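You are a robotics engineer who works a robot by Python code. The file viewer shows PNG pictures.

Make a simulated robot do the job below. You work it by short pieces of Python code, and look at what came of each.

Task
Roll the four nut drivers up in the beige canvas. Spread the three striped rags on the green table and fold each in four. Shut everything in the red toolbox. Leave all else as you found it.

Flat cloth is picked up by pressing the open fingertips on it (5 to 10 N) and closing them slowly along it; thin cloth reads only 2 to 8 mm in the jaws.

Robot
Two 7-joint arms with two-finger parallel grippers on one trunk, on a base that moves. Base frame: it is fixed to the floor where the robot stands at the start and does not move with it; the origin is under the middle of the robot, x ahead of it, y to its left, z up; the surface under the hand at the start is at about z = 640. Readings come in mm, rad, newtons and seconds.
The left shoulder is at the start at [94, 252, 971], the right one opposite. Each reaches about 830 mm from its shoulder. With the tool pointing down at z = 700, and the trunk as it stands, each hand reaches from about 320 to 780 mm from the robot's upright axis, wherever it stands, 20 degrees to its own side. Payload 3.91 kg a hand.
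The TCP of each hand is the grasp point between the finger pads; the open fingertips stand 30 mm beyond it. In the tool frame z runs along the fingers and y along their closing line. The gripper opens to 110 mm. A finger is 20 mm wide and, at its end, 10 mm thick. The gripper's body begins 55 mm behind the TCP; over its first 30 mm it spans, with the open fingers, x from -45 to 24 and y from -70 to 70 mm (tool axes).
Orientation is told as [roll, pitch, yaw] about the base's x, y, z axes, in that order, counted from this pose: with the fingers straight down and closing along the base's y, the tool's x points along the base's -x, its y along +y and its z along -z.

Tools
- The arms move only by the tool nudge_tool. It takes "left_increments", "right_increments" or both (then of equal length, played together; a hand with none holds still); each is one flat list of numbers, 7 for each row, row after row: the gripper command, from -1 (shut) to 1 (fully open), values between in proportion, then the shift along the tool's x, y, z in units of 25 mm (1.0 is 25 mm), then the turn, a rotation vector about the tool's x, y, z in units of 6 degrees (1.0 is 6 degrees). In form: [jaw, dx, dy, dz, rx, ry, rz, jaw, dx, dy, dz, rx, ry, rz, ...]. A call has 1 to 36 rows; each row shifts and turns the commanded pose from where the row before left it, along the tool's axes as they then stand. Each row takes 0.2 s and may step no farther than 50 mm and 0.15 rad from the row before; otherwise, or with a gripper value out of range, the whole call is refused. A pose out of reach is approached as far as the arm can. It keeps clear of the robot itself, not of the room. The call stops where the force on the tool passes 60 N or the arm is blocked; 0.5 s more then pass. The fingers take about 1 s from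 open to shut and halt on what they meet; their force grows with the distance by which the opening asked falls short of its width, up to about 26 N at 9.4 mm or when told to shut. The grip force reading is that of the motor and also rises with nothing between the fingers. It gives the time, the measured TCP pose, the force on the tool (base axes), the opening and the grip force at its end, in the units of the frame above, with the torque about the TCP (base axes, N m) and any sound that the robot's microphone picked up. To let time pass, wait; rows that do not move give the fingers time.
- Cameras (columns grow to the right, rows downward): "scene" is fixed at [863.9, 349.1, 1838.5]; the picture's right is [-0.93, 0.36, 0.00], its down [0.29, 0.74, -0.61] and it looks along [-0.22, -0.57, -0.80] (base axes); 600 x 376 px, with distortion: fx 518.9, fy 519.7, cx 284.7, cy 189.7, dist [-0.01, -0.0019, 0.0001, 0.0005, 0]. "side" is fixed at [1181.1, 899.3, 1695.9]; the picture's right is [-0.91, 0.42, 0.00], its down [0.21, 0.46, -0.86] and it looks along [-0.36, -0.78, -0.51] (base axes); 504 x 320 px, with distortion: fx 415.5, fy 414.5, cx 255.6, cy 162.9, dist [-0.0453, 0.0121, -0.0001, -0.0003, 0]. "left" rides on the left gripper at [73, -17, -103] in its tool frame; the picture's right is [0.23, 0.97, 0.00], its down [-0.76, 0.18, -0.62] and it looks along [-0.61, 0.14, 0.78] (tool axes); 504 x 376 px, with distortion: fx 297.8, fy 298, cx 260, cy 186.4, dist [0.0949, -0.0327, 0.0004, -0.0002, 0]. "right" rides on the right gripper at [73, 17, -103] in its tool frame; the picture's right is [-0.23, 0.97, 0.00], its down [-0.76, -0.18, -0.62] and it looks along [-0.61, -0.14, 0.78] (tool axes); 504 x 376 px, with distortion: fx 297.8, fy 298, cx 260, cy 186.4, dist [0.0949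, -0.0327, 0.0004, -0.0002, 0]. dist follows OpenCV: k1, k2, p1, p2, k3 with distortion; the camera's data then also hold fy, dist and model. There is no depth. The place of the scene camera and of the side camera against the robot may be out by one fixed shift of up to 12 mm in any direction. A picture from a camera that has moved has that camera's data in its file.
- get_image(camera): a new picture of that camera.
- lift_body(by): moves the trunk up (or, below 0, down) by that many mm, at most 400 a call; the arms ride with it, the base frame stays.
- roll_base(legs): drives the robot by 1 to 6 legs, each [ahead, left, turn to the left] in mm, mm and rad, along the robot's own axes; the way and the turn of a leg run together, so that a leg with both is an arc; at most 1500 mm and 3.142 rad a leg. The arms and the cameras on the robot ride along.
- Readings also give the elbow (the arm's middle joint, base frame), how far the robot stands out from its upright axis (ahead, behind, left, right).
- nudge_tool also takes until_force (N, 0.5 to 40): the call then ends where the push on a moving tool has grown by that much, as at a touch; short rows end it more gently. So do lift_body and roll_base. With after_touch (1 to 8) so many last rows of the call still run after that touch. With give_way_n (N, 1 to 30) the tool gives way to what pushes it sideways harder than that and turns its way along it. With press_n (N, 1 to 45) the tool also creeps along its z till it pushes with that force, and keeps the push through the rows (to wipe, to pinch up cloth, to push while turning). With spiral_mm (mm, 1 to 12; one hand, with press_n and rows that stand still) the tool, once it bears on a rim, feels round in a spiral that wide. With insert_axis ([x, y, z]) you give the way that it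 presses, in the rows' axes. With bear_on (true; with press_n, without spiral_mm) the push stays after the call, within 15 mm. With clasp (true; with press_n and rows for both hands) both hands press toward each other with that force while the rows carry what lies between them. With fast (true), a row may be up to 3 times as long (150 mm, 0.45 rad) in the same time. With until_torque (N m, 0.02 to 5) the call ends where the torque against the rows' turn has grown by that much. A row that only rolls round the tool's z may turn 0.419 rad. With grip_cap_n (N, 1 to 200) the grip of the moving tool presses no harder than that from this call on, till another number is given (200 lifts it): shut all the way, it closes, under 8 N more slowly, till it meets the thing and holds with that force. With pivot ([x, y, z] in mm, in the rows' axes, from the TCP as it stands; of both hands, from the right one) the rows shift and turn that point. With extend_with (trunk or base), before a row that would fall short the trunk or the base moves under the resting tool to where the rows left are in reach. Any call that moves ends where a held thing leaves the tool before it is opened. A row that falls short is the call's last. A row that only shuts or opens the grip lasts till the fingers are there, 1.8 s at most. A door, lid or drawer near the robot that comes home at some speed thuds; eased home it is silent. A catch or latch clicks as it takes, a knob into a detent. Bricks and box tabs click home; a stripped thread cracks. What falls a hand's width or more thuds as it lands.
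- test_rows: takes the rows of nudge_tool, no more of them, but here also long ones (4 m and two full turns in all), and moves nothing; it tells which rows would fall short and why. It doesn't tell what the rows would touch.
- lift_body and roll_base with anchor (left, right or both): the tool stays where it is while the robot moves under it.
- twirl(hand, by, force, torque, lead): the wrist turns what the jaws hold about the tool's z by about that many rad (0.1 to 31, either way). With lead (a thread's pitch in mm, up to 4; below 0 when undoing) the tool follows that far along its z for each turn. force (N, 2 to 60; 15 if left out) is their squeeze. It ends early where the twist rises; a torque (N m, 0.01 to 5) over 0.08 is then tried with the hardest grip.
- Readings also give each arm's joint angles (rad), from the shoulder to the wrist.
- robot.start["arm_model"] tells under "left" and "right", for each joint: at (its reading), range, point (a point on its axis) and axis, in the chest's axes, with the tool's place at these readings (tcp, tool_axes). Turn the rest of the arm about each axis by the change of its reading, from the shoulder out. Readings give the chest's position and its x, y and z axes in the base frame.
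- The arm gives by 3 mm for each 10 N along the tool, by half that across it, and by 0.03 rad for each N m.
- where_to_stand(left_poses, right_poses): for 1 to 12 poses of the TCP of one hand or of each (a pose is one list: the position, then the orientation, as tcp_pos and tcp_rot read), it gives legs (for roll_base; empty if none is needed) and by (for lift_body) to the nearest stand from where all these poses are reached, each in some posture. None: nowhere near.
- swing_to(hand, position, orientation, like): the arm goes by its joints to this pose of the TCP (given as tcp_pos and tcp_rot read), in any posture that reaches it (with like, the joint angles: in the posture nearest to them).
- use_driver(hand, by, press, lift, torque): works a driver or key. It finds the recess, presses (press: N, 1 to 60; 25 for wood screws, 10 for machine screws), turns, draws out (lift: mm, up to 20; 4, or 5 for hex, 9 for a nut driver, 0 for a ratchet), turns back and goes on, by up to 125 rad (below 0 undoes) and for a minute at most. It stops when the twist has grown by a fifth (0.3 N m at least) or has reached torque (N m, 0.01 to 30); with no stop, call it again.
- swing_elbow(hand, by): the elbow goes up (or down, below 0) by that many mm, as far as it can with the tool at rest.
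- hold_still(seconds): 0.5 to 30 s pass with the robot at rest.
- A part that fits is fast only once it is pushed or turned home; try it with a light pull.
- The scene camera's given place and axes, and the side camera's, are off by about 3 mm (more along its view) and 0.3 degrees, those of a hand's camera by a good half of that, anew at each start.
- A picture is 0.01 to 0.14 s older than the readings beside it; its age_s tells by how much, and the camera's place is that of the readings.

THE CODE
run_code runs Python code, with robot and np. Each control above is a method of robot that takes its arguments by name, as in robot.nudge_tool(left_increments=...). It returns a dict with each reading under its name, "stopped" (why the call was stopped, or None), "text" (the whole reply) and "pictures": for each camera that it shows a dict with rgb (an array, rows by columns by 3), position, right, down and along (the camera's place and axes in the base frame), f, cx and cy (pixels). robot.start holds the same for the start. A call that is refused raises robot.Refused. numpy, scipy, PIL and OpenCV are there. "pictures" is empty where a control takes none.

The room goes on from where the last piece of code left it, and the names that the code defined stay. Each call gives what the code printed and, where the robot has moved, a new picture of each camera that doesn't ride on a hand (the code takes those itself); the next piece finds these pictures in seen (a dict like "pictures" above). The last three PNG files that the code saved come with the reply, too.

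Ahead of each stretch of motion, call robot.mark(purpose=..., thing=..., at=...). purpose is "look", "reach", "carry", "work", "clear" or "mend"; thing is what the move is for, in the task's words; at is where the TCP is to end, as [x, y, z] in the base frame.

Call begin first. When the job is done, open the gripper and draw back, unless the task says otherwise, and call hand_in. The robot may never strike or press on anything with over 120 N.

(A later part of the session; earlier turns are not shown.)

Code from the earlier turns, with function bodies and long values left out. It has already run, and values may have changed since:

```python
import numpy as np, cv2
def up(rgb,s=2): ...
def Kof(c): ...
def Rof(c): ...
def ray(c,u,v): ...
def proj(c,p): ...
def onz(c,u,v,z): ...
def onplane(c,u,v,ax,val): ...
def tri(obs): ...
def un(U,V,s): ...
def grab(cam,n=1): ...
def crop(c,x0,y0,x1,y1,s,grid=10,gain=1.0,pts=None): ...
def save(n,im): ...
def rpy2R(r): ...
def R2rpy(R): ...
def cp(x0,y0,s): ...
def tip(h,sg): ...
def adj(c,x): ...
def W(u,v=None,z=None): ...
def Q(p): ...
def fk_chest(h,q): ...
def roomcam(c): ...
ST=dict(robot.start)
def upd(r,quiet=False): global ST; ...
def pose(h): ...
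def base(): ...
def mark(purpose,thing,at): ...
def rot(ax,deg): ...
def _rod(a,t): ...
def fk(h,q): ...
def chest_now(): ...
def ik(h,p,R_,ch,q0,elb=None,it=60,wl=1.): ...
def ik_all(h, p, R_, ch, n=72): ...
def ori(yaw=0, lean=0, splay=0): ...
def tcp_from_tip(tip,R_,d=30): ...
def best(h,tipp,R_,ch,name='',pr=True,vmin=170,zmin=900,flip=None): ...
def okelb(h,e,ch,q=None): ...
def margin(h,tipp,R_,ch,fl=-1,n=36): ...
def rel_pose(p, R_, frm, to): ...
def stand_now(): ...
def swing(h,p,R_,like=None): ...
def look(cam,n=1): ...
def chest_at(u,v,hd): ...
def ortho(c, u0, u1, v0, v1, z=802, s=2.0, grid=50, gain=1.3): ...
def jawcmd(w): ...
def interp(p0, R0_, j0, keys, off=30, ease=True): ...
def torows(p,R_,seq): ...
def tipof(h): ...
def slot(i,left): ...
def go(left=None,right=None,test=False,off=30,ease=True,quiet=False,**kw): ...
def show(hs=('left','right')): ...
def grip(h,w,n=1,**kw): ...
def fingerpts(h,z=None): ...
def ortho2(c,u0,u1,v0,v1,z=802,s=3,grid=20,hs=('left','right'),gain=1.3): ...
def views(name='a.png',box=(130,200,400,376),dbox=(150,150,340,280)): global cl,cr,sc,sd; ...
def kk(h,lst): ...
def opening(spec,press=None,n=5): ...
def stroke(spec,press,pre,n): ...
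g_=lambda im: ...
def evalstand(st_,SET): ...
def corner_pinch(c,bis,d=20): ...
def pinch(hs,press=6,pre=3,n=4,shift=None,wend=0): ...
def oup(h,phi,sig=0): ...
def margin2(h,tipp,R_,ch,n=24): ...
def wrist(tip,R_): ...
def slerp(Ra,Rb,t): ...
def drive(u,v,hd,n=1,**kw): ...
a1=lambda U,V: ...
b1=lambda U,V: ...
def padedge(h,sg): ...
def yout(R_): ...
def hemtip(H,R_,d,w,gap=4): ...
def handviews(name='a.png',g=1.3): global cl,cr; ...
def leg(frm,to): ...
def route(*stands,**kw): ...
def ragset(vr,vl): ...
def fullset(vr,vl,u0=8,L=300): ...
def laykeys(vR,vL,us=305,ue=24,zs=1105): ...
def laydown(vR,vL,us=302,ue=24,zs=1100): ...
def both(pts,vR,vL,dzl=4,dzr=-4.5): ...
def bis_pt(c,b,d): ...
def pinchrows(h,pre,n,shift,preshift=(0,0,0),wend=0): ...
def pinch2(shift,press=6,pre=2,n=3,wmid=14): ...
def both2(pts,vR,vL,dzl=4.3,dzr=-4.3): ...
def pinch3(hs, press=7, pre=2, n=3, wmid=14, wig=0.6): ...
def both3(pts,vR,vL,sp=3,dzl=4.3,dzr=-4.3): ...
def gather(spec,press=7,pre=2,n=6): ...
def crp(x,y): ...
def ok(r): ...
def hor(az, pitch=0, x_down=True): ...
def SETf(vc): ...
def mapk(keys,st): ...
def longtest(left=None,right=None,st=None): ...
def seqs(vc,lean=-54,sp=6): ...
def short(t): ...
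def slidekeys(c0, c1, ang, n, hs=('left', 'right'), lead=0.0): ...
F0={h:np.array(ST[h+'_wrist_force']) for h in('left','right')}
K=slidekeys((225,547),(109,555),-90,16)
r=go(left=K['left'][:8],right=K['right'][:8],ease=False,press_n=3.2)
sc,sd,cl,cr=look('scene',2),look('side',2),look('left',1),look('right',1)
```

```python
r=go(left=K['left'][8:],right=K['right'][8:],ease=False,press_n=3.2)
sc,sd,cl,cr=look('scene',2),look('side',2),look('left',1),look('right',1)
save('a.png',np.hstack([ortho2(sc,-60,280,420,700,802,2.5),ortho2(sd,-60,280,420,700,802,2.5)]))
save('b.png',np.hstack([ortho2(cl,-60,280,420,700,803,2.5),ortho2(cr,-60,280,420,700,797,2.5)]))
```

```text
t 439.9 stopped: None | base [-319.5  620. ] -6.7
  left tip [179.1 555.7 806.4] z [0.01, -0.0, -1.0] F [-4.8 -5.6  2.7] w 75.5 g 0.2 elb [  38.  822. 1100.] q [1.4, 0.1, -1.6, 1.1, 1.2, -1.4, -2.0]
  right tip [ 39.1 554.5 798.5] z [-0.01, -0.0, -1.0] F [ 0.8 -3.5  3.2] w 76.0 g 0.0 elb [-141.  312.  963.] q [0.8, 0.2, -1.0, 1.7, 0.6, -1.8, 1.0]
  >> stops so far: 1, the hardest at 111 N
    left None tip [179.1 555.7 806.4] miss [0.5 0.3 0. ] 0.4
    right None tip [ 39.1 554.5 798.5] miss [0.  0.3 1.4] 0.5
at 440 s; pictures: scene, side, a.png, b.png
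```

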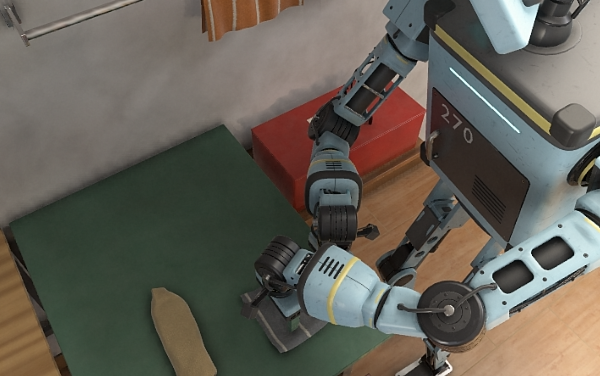

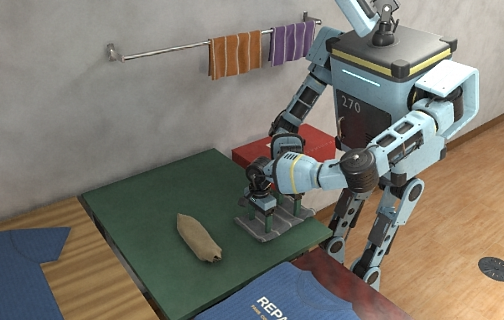

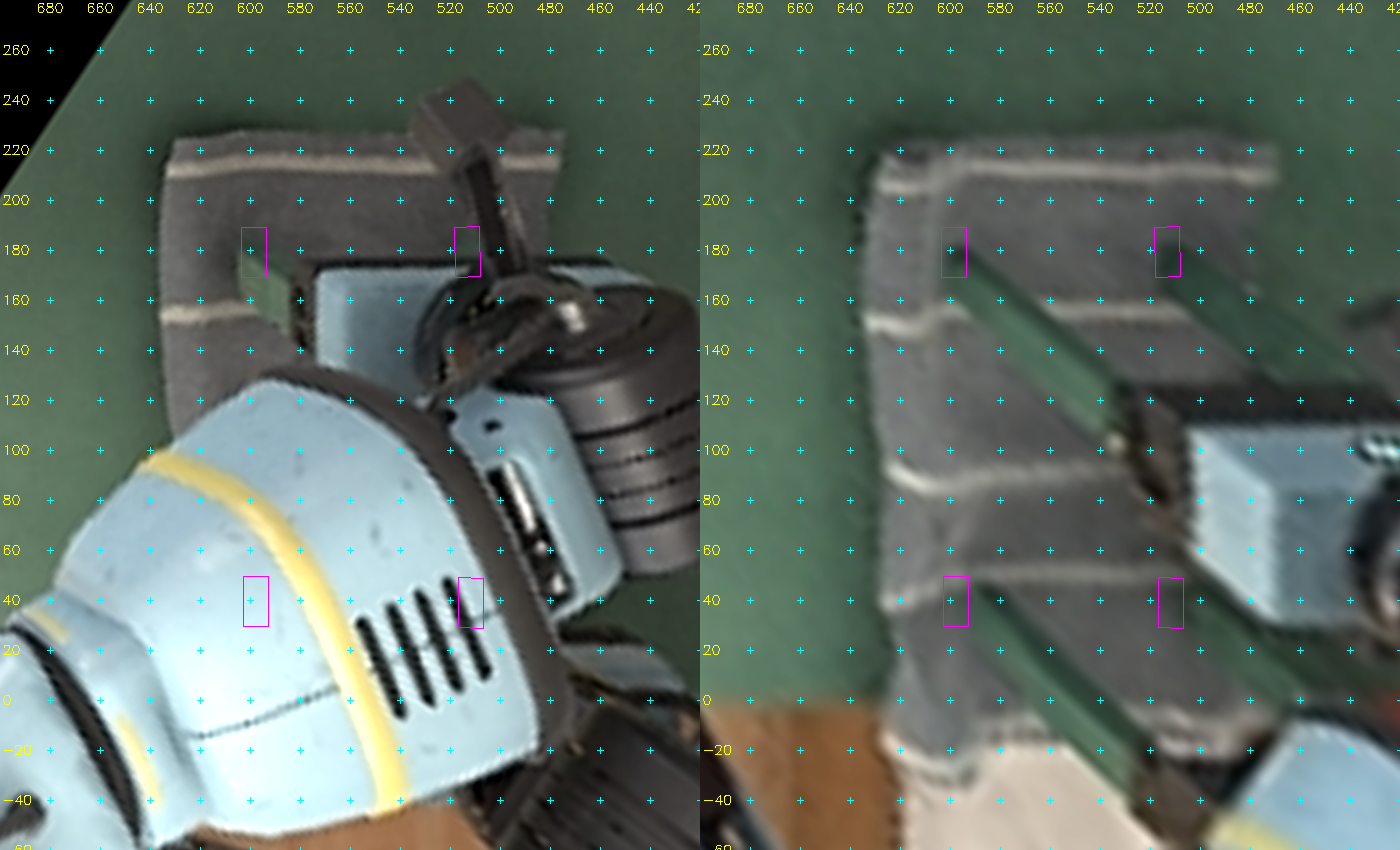

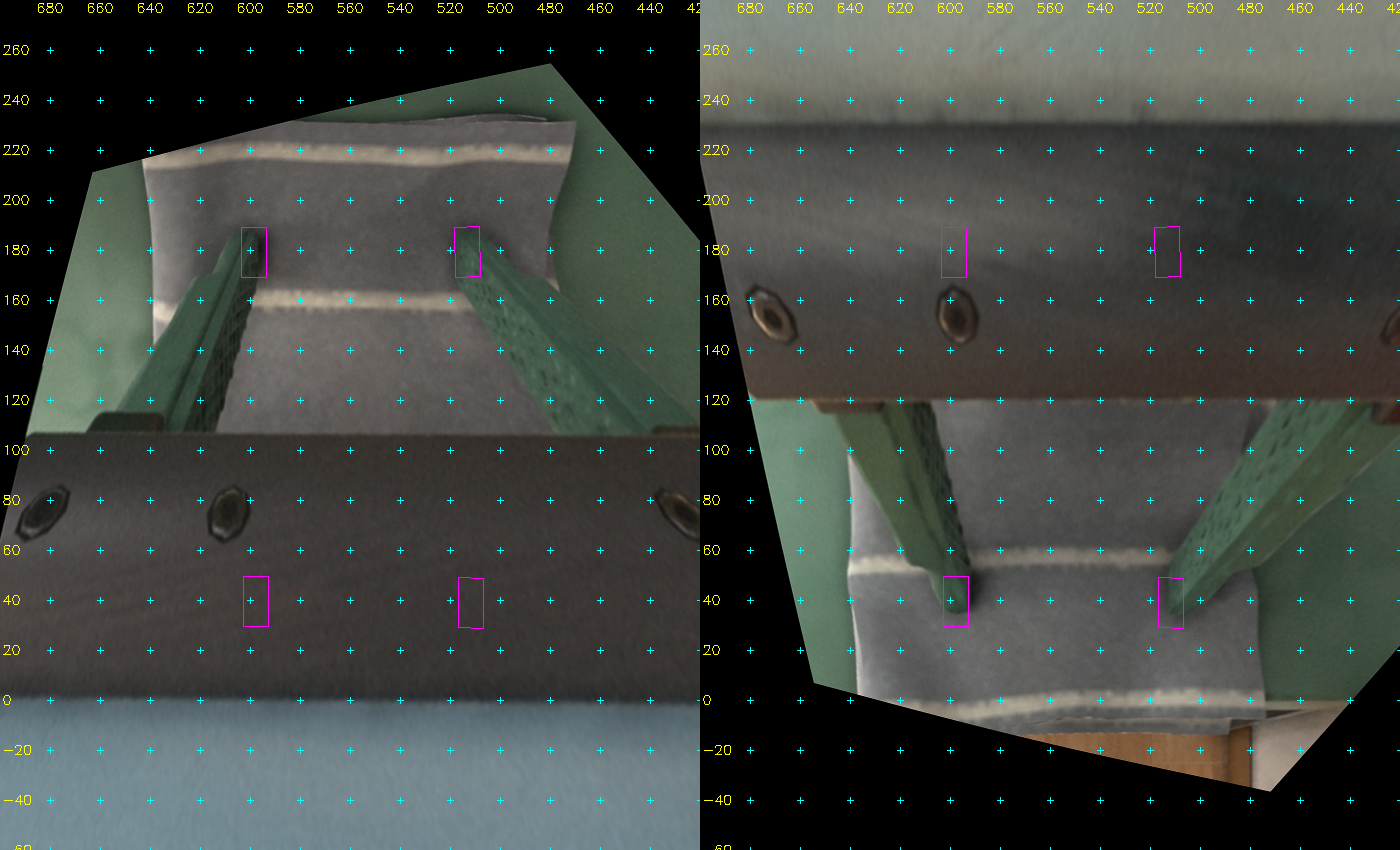

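```python
sd0=look('side',3)
mark('work','grey striped rag',(27,555,828))
tr=tipof('right')
r=go(right=[(3,tr+[-12,0,0],None,None)],press_n=3.2)
sc,sd,cl,cr=look('scene',2),look('side',3),look('left',1),look('right',1)
save('a.png',np.hstack([crop(sd0,228,185,322,250,8,gain=1.5),crop(sd,228,185,322,250,8,gain=1.5)]))
save('b.png',np.hstack([ortho2(cl,-60,280,420,700,807,2.5),ortho2(cr,-60,280,420,700,798,2.5)]))
```

```text
t 440.9 stopped: None | base [-319.4  619.9] -6.7
  right tip [ 27.3 554.7 798.6] z [-0.01, -0.0, -1.0] F [ 2.2 -2.6  3.3] w 76.0 g 0.1 elb [-148.  309.  959.] q [0.8, 0.2, -1.0, 1.8, 0.6, -1.9, 1.0]
  >> stops so far: 1, the hardest at 111 N
    right None tip [ 27.3 554.7 798.6] miss [0.1 0.2 0.1] 0.1
at 441 s; pictures: scene, side, a.png, b.png
```

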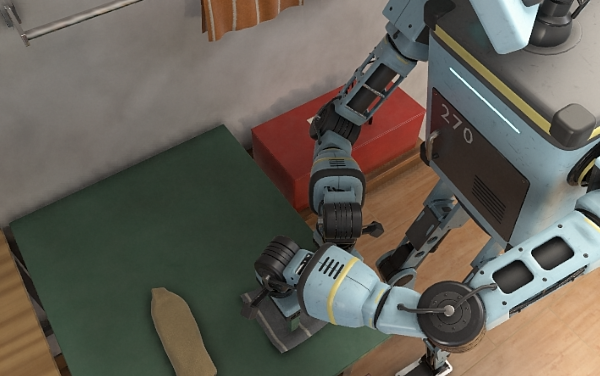

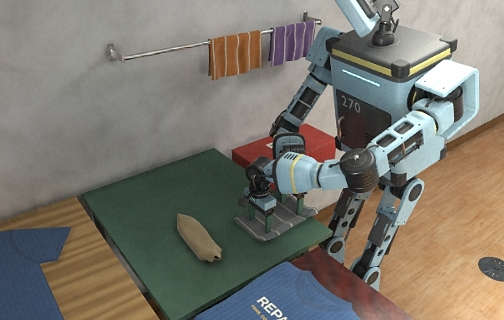

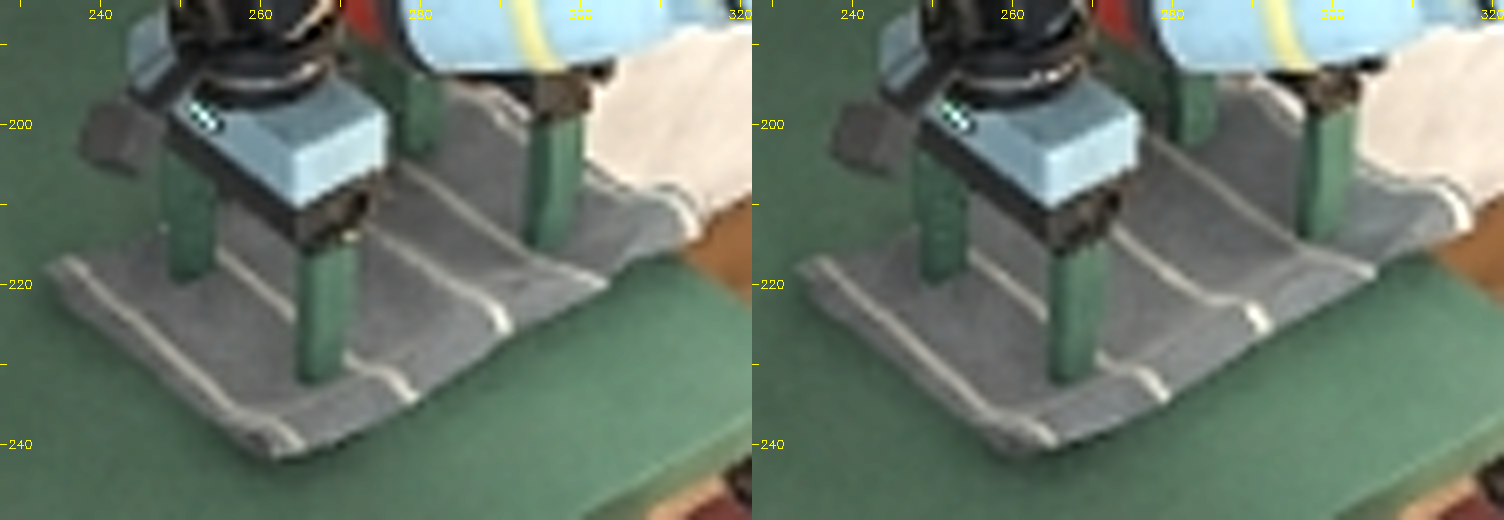

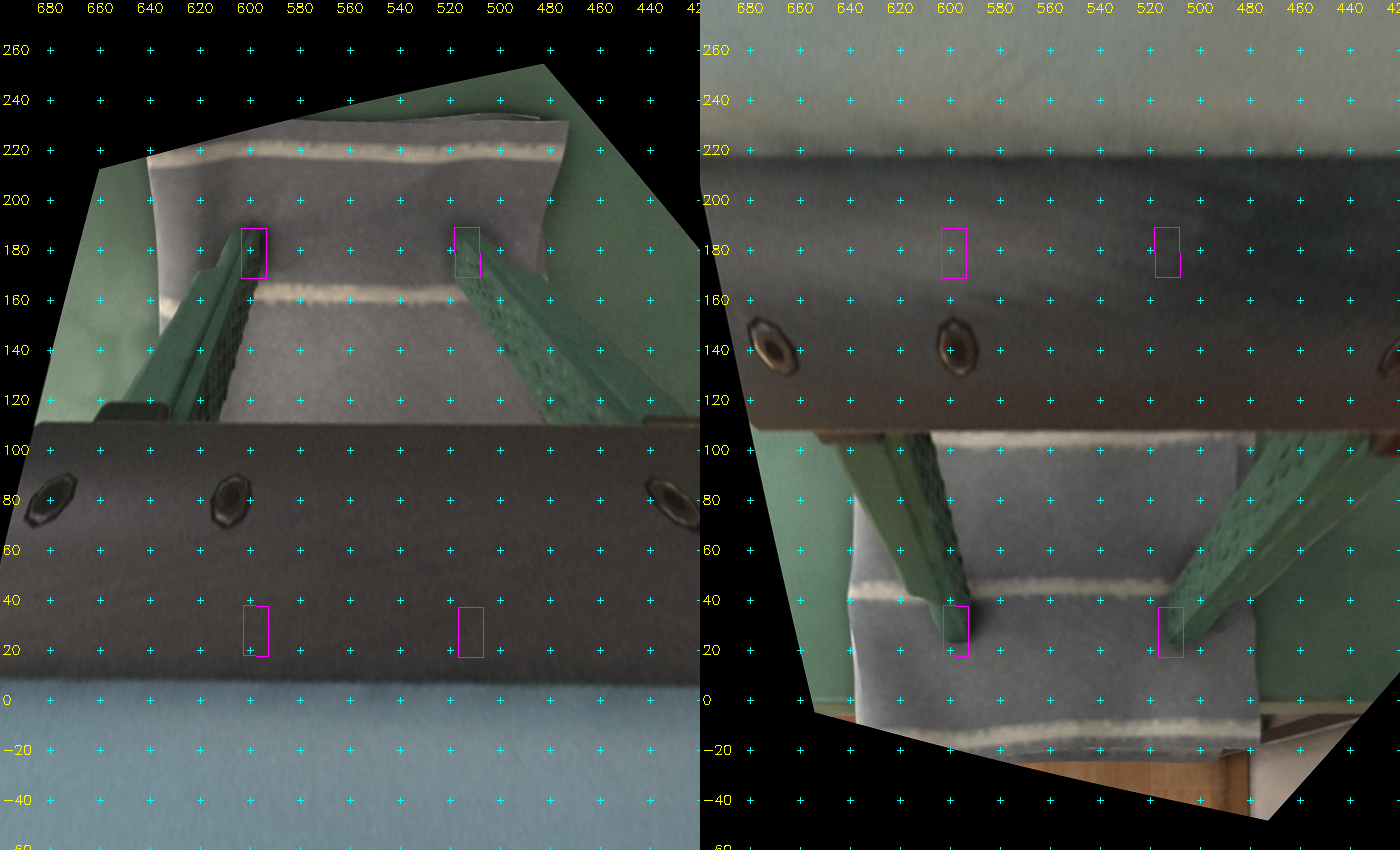

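```python
tl,tr=tipof('left'),tipof('right')
vL,vR=619,498
L=[(2,tl+[0,0,28],None,74),(6,(105,615,868),ori(-132,-14,3),60),(7,(-10,vL,858),ori(-92,-46,6),52),(3,(-32,vL,832),ori(-90,-54,6),50)]
Rr=[(2,tr+[0,0,28],None,74),(6,(5,515,856),ori(48,-16,-3),60),(7,(-28,vR,845),ori(88,-46,-6),52),(3,(-32,vR,824),ori(90,-54,-6),50)]
L2=L+[(3,(-5,vL,808),ori(-90,-54,6),50)]; R2=Rr+[(3,(-5,vR,800),ori(90,-54,-6),50)]
r=go(left=L2,right=R2,test=True)
if ok(r):
    mark('reach','grey striped rag',(-56,558,846))
    go(left=L,right=Rr)
    sc,sd,cl,cr=look('scene',2),look('side',3),look('left',1),look('right',1)
    save('a.png',np.hstack([ortho2(sc,-60,260,440,680,802,2.8),crop(sd,260,165,340,255,10,gain=1.5)[:896]]))
    save('b.png',np.hstack([crop(cl,100,20,420,260,2.4,gain=1.3,grid=20),crop(cr,100,20,420,260,2.4,gain=1.3,grid=20)]))
```

```text
21 rows: every row is in reach
t 445.1 stopped: None | base [-319.4  619.9] -6.7
  left tip [-31.8 619.8 831.9] z [0.8, -0.11, -0.59] F [-3.1 -3.9  0.2] w 51.5 g 0.1 elb [-69. 918. 970.] q [0.9, 0.3, -1.9, 2.1, -0.4, -1.9, 0.3]
  right tip [-32.4 497.9 822.2] z [0.8, 0.1, -0.59] F [ 2.  -2.2 -1.7] w 49.0 g 0.1 elb [-148.  181. 1023.] q [1.0, 0.6, -2.1, 2.3, -0.5, -1.6, 0.3]
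  >> stops so far: 1, the hardest at 111 N
    left None tip [-31.8 619.8 831.9] miss [ 0.2  0.9 -0. ] 0.2
    right None tip [-32.4 497.9 822.2] miss [-0.3 -0.1 -1.7] 0.6
at 445 s; pictures: scene, side, a.png, b.png
```

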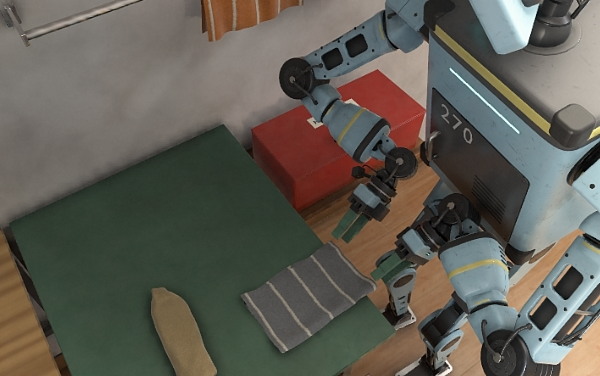

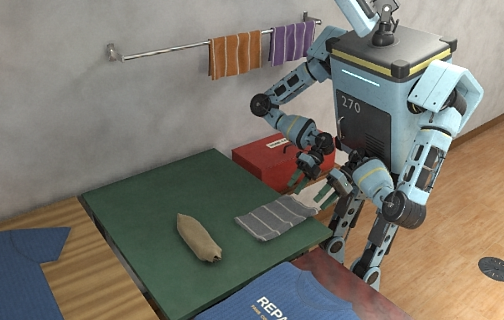

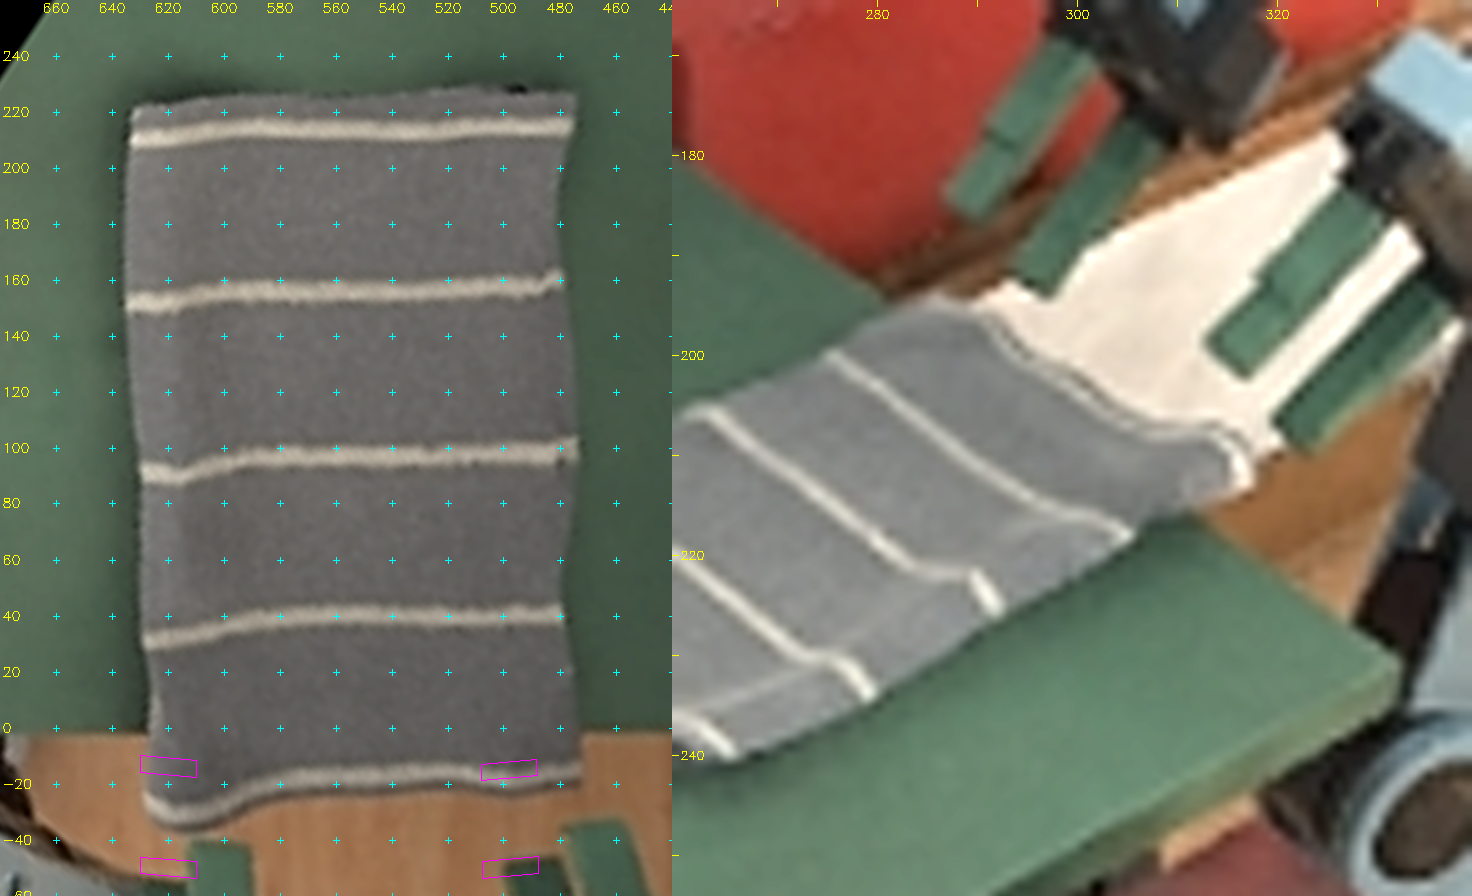

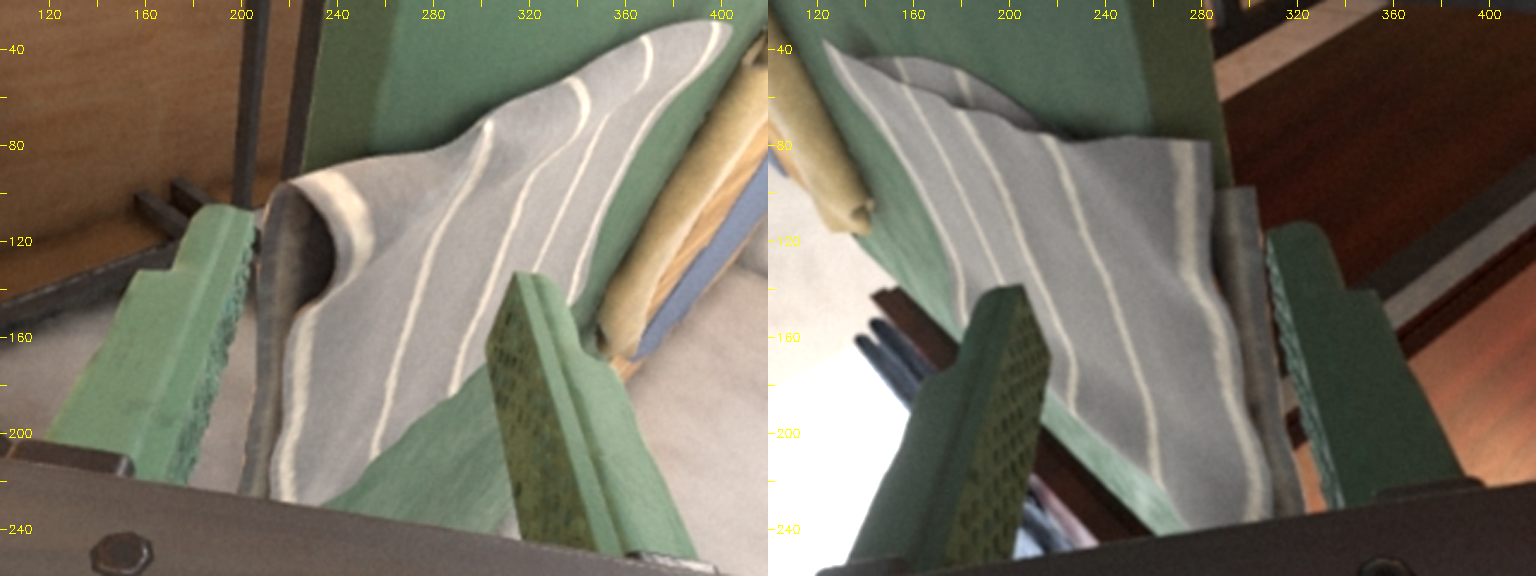

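```python
def edgegrip(vL,vR,sp=6,lean=-54,du=(0,0),dz=(0,0)):
    ks=[(2,-21,812,50),(2,2,803,48),(2,-2,805.5,26),(1,-4,808,13)]
    L=[(n,(u+du[0],vL,z+dz[0]),ori(-90,lean,sp),w) for n,u,z,w in ks]
    Rr=[(n,(u+du[1],vR,z-8+dz[1]),ori(90,lean,-sp),w) for n,u,z,w in ks]
    return L,Rr
vL,vR=615,498
L,Rr=edgegrip(vL,vR)
mark('reach','grey striped rag',(-28,556,822))
go(left=L[:2],right=Rr[:2])
handviews('a.png')
```

```text
t 446.3 stopped: None | base [-319.4  619.9] -6.7
  left tip [  2.2 615.  802.6] z [0.8, -0.11, -0.59] F [-3.3 -3.7  0.1] w 48.6 g 0.0 elb [-62. 922. 976.] q [0.9, 0.3, -1.9, 2.0, -0.4, -1.8, 0.3]
  right tip [  2.  497.8 795.4] z [0.8, 0.11, -0.58] F [ 2.  -2.2 -2.1] w 49.0 g 0.1 elb [-140.  186. 1026.] q [1.0, 0.6, -2.0, 2.1, -0.4, -1.5, 0.3]
  >> stops so far: 1, the hardest at 111 N
    left None tip [  2.2 615.  802.6] miss [ 0.2  0.1 -0.3] 0.2
    right None tip [  2.  497.8 795.4] miss [-0.  -0.3  0.4] 0.2
at 446 s; pictures: scene, side, a.png
```

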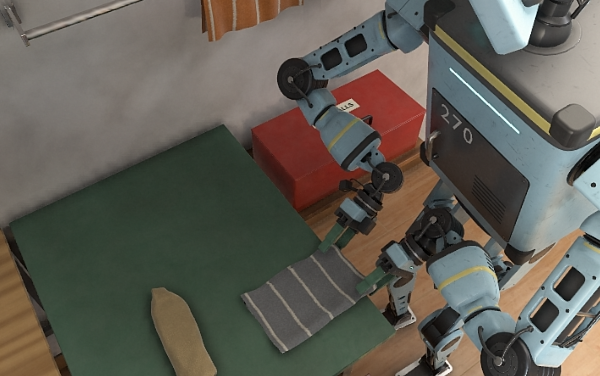

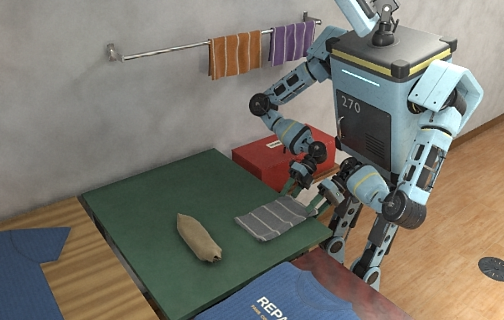

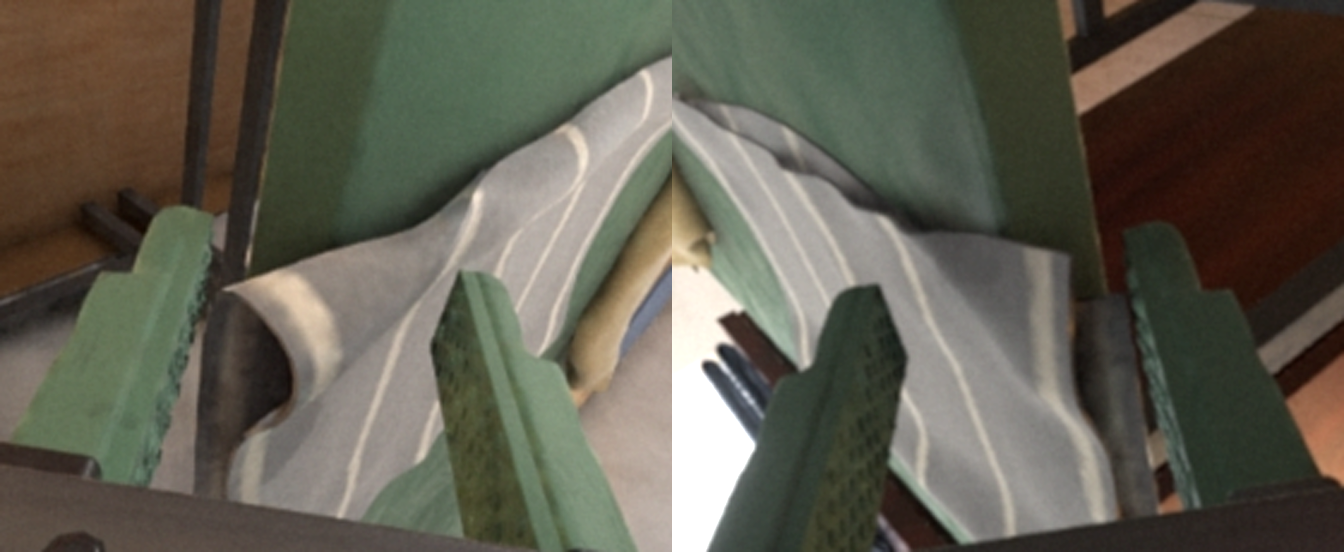

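```python
vL,vR=609,504
L,Rr=edgegrip(vL,vR)
L=[(1,(2,vL+1,803),None,44)]+L[2:]; Rr=[(1,(2,vR-1,795),None,44)]+Rr[2:]
r=go(left=L,right=Rr,test=True)
if ok(r):
    go(left=L,right=Rr,quiet=True); grip('both',0,1)
    handviews('a.png')
    sd=look('side',3); save('b.png',crop(sd,260,165,340,255,10,gain=1.5))
```

```text
4 rows: every row is in reach
t 453.0 stopped: None | base [-319.5  620. ] -6.7
  left tip [ -4.3 609.1 808.4] z [0.81, -0.11, -0.58] F [-2.4 -3.9  2.7] w 3.8 g 7.7 elb [-64. 915. 973.] q [0.9, 0.3, -1.9, 2.0, -0.4, -1.8, 0.3]
  right tip [ -4.8 504.4 799.8] z [0.8, 0.1, -0.59] F [ 1.8 -2.  -1.4] w 3.5 g 6.7 elb [-138.  191. 1023.] q [1.0, 0.6, -2.0, 2.1, -0.4, -1.5, 0.3]
  >> stops so far: 1, the hardest at 111 N
at 453 s; pictures: scene, side, a.png, b.png
```

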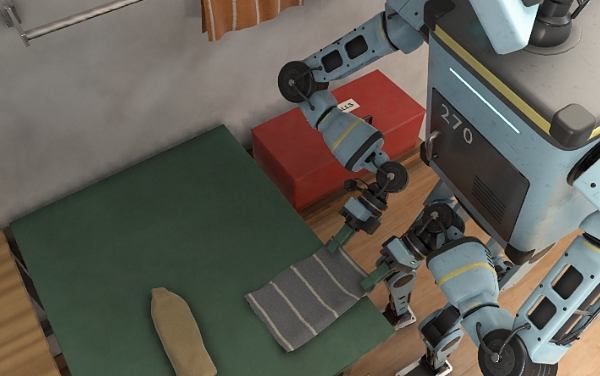

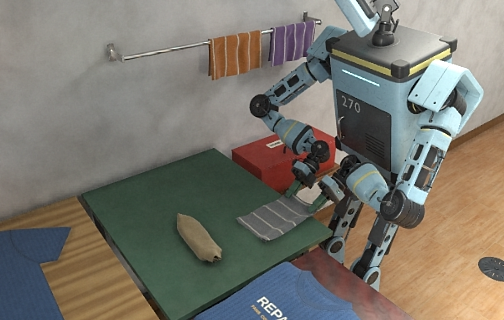

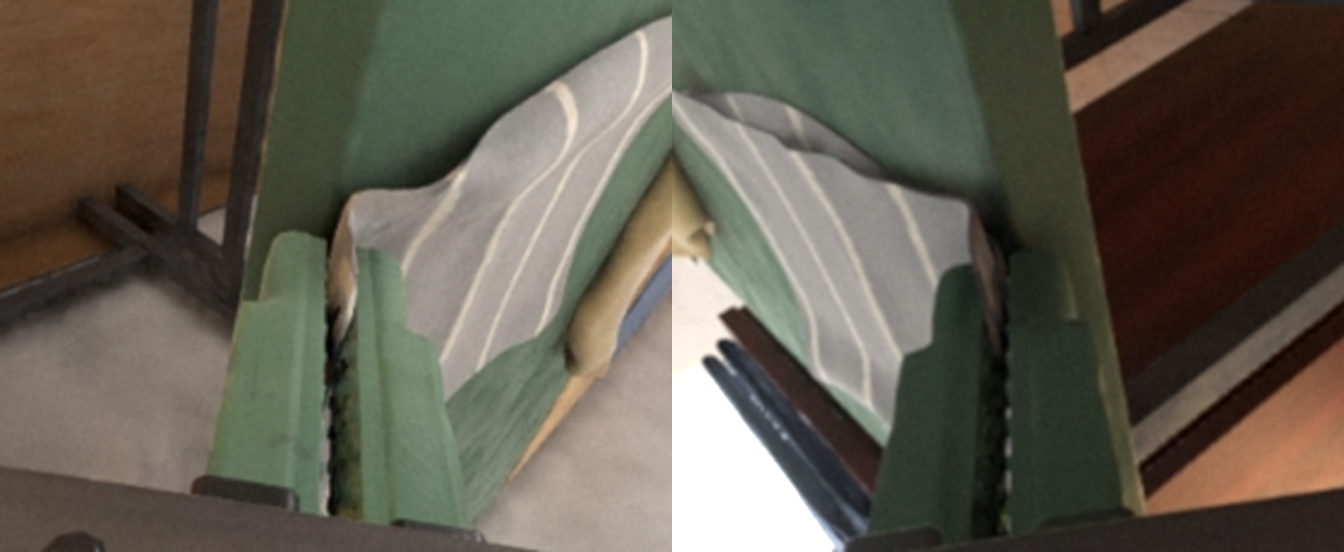

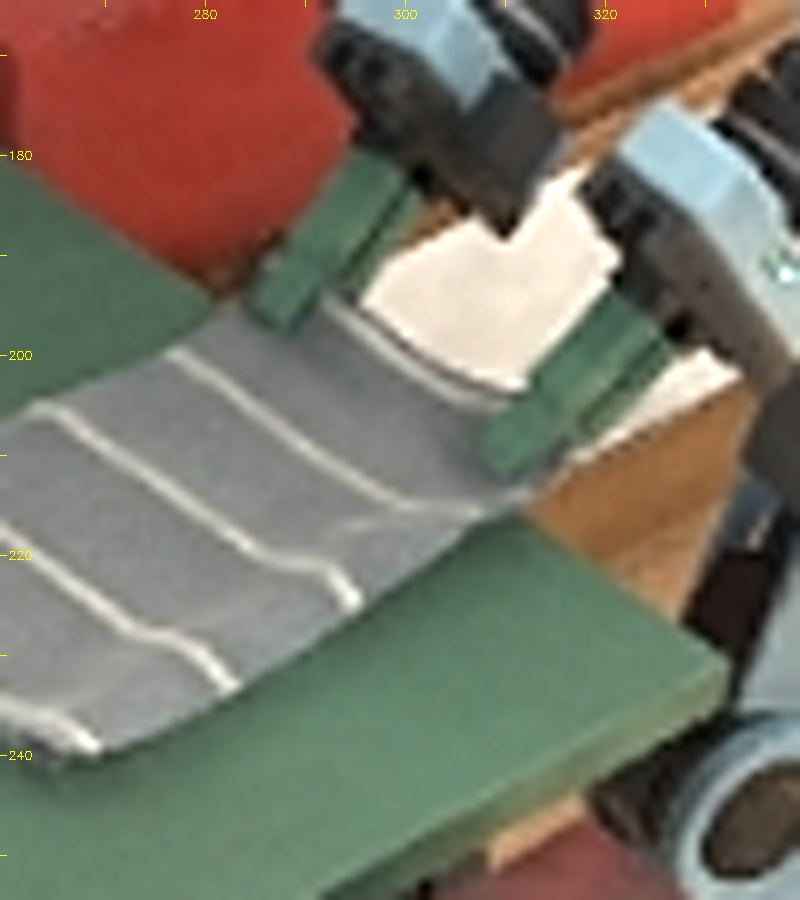

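```python
sc=look('scene',2); A0=ortho2(sc,-40,260,440,680,802,2.5)
pts=[(2,0,822,-50),(3,30,862,-36),(4,84,914,-8)]
L,Rr=both3(pts,vR,vL,sp=6)
L2,Rr2=both3(pts+[(4,152,880,10),(4,194,818,18)],vR,vL,sp=6)
r=go(left=L2,right=Rr2,test=True)
if ok(r):
    mark('work','grey striped rag',(80,556,944))
    go(left=L,right=Rr)
    sc,sd,cl,cr=look('scene',2),look('side',3),look('left',1),look('right',1)
    save('a.png',np.hstack([A0,ortho2(sc,-40,260,440,680,802,2.5),crop(sd,225,170,315,264,8,gain=1.5)[:750]]))
    save('b.png',np.hstack([crop(cl,100,0,420,260,2.4,gain=1.3,grid=20),crop(cr,100,0,420,260,2.4,gain=1.3,grid=20)]))
```

```text
17 rows: every row is in reach
t 455.3 stopped: None | base [-319.4  619.9] -6.7
  left tip [ 84.8 608.6 916.9] z [0.13, -0.11, -0.99] F [-3.9 -4.5  0.3] w 3.0 g 5.4 elb [   4.  924. 1046.] q [1.1, 0.3, -1.1, 1.9, 0.9, -1.8, -0.1]
  right tip [ 84.7 504.2 910. ] z [0.14, 0.11, -0.98] F [ 2.4 -3.2 -2.7] w 3.2 g 5.7 elb [ -55.  193. 1147.] q [1.5, 0.5, -1.6, 2.0, 1.2, -1.4, -0.3]
  >> stops so far: 1, the hardest at 111 N
    left None tip [ 84.8 608.6 916.9] miss [ 1.1 -0.3 -1.3] 0.6
    right None tip [ 84.7 504.2 910. ] miss [0.7 0.1 0.3] 0.2
at 455 s; pictures: scene, side, a.png, b.png
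```

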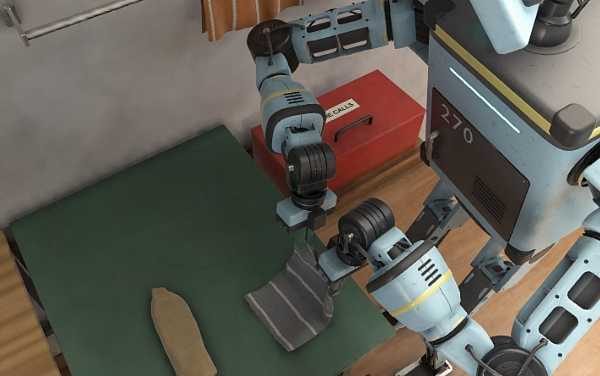

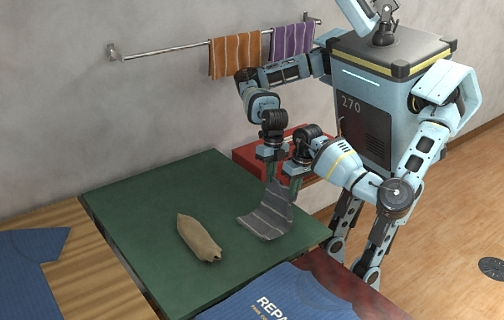

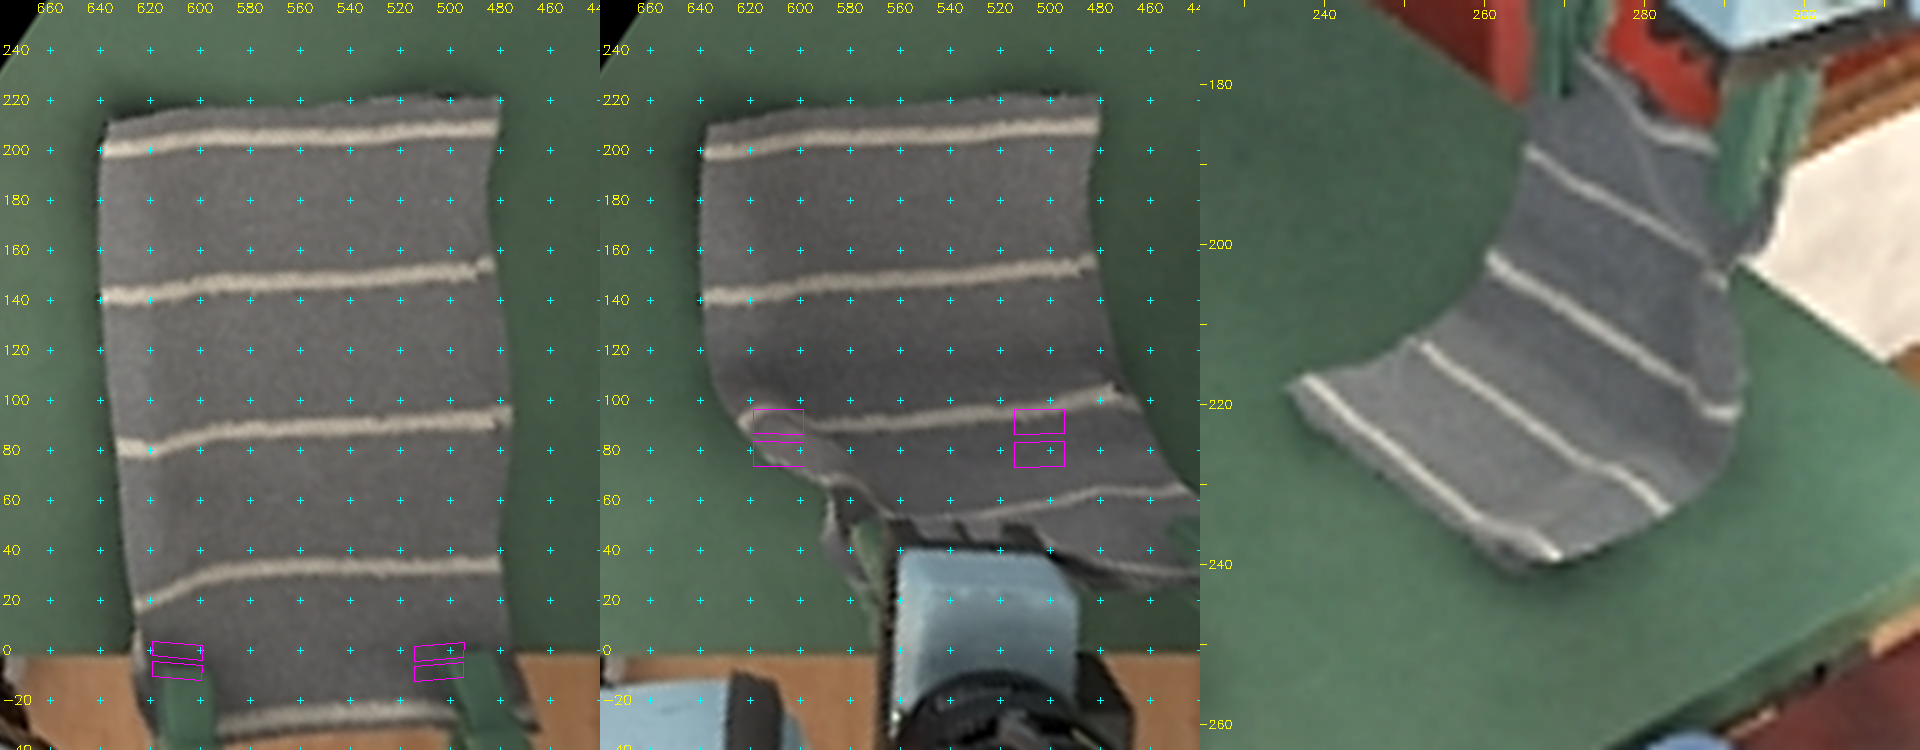

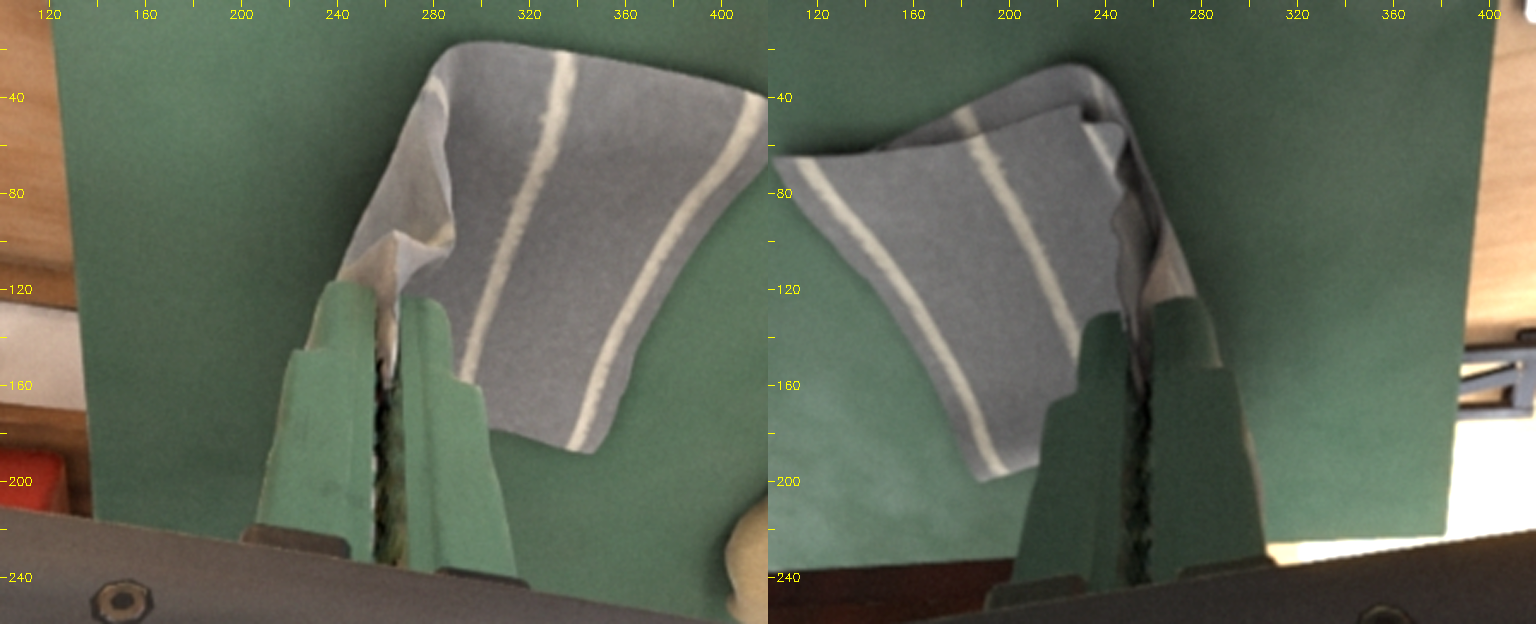

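```python
L=[(4,(150,616,884),ori(-90,10,6),0),(4,(191,620,823),ori(-90,20,6),0)]
Rr=[(4,(156,511,876),ori(90,10,-6),0),(4,(200,514,813),ori(90,17,-6),0)]
r=go(left=L,right=Rr,test=True)
if ok(r):
    mark('work','grey striped rag',(205,567,846))
    go(left=L,right=Rr)
    sc,sd,cl,cr=look('scene',2),look('side',3),look('left',1),look('right',1)
    save('a.png',np.hstack([ortho2(sc,20,260,440,680,802,3),crop(sd,215,175,305,265,8,gain=1.5)[:720]]))
    save('b.png',np.hstack([crop(cl,20,0,420,260,1.9,gain=1.3,grid=20),crop(cr,100,0,500,260,1.9,gain=1.3,grid=20)]))
```

```text
8 rows: every row is in reach
t 458.1 stopped: None | base [-319.5  620. ] -6.7
  left tip [190.9 621.3 824.3] z [-0.34, -0.1, -0.94] F [-3.8 -5.7  0.6] w 3.0 g 5.1 elb [  26.  834. 1074.] q [1.2, 0.1, -1.1, 0.8, 1.2, -1.7, -0.8]
  right tip [200.5 513.4 812.9] z [-0.28, 0.1, -0.95] F [ 2.4 -3.4 -2.8] w 3.2 g 6.0 elb [ -12.  389. 1118.] q [1.4, -0.1, -1.5, 0.5, 1.5, -1.5, -1.1]
  >> stops so far: 1, the hardest at 111 N
    left None tip [190.9 621.3 824.3] miss [-0.2  1.3  1.4] 0.6
    right None tip [200.5 513.4 812.9] miss [ 0.3 -0.5 -0. ] 0.5
at 458 s; pictures: scene, side, a.png, b.png
```

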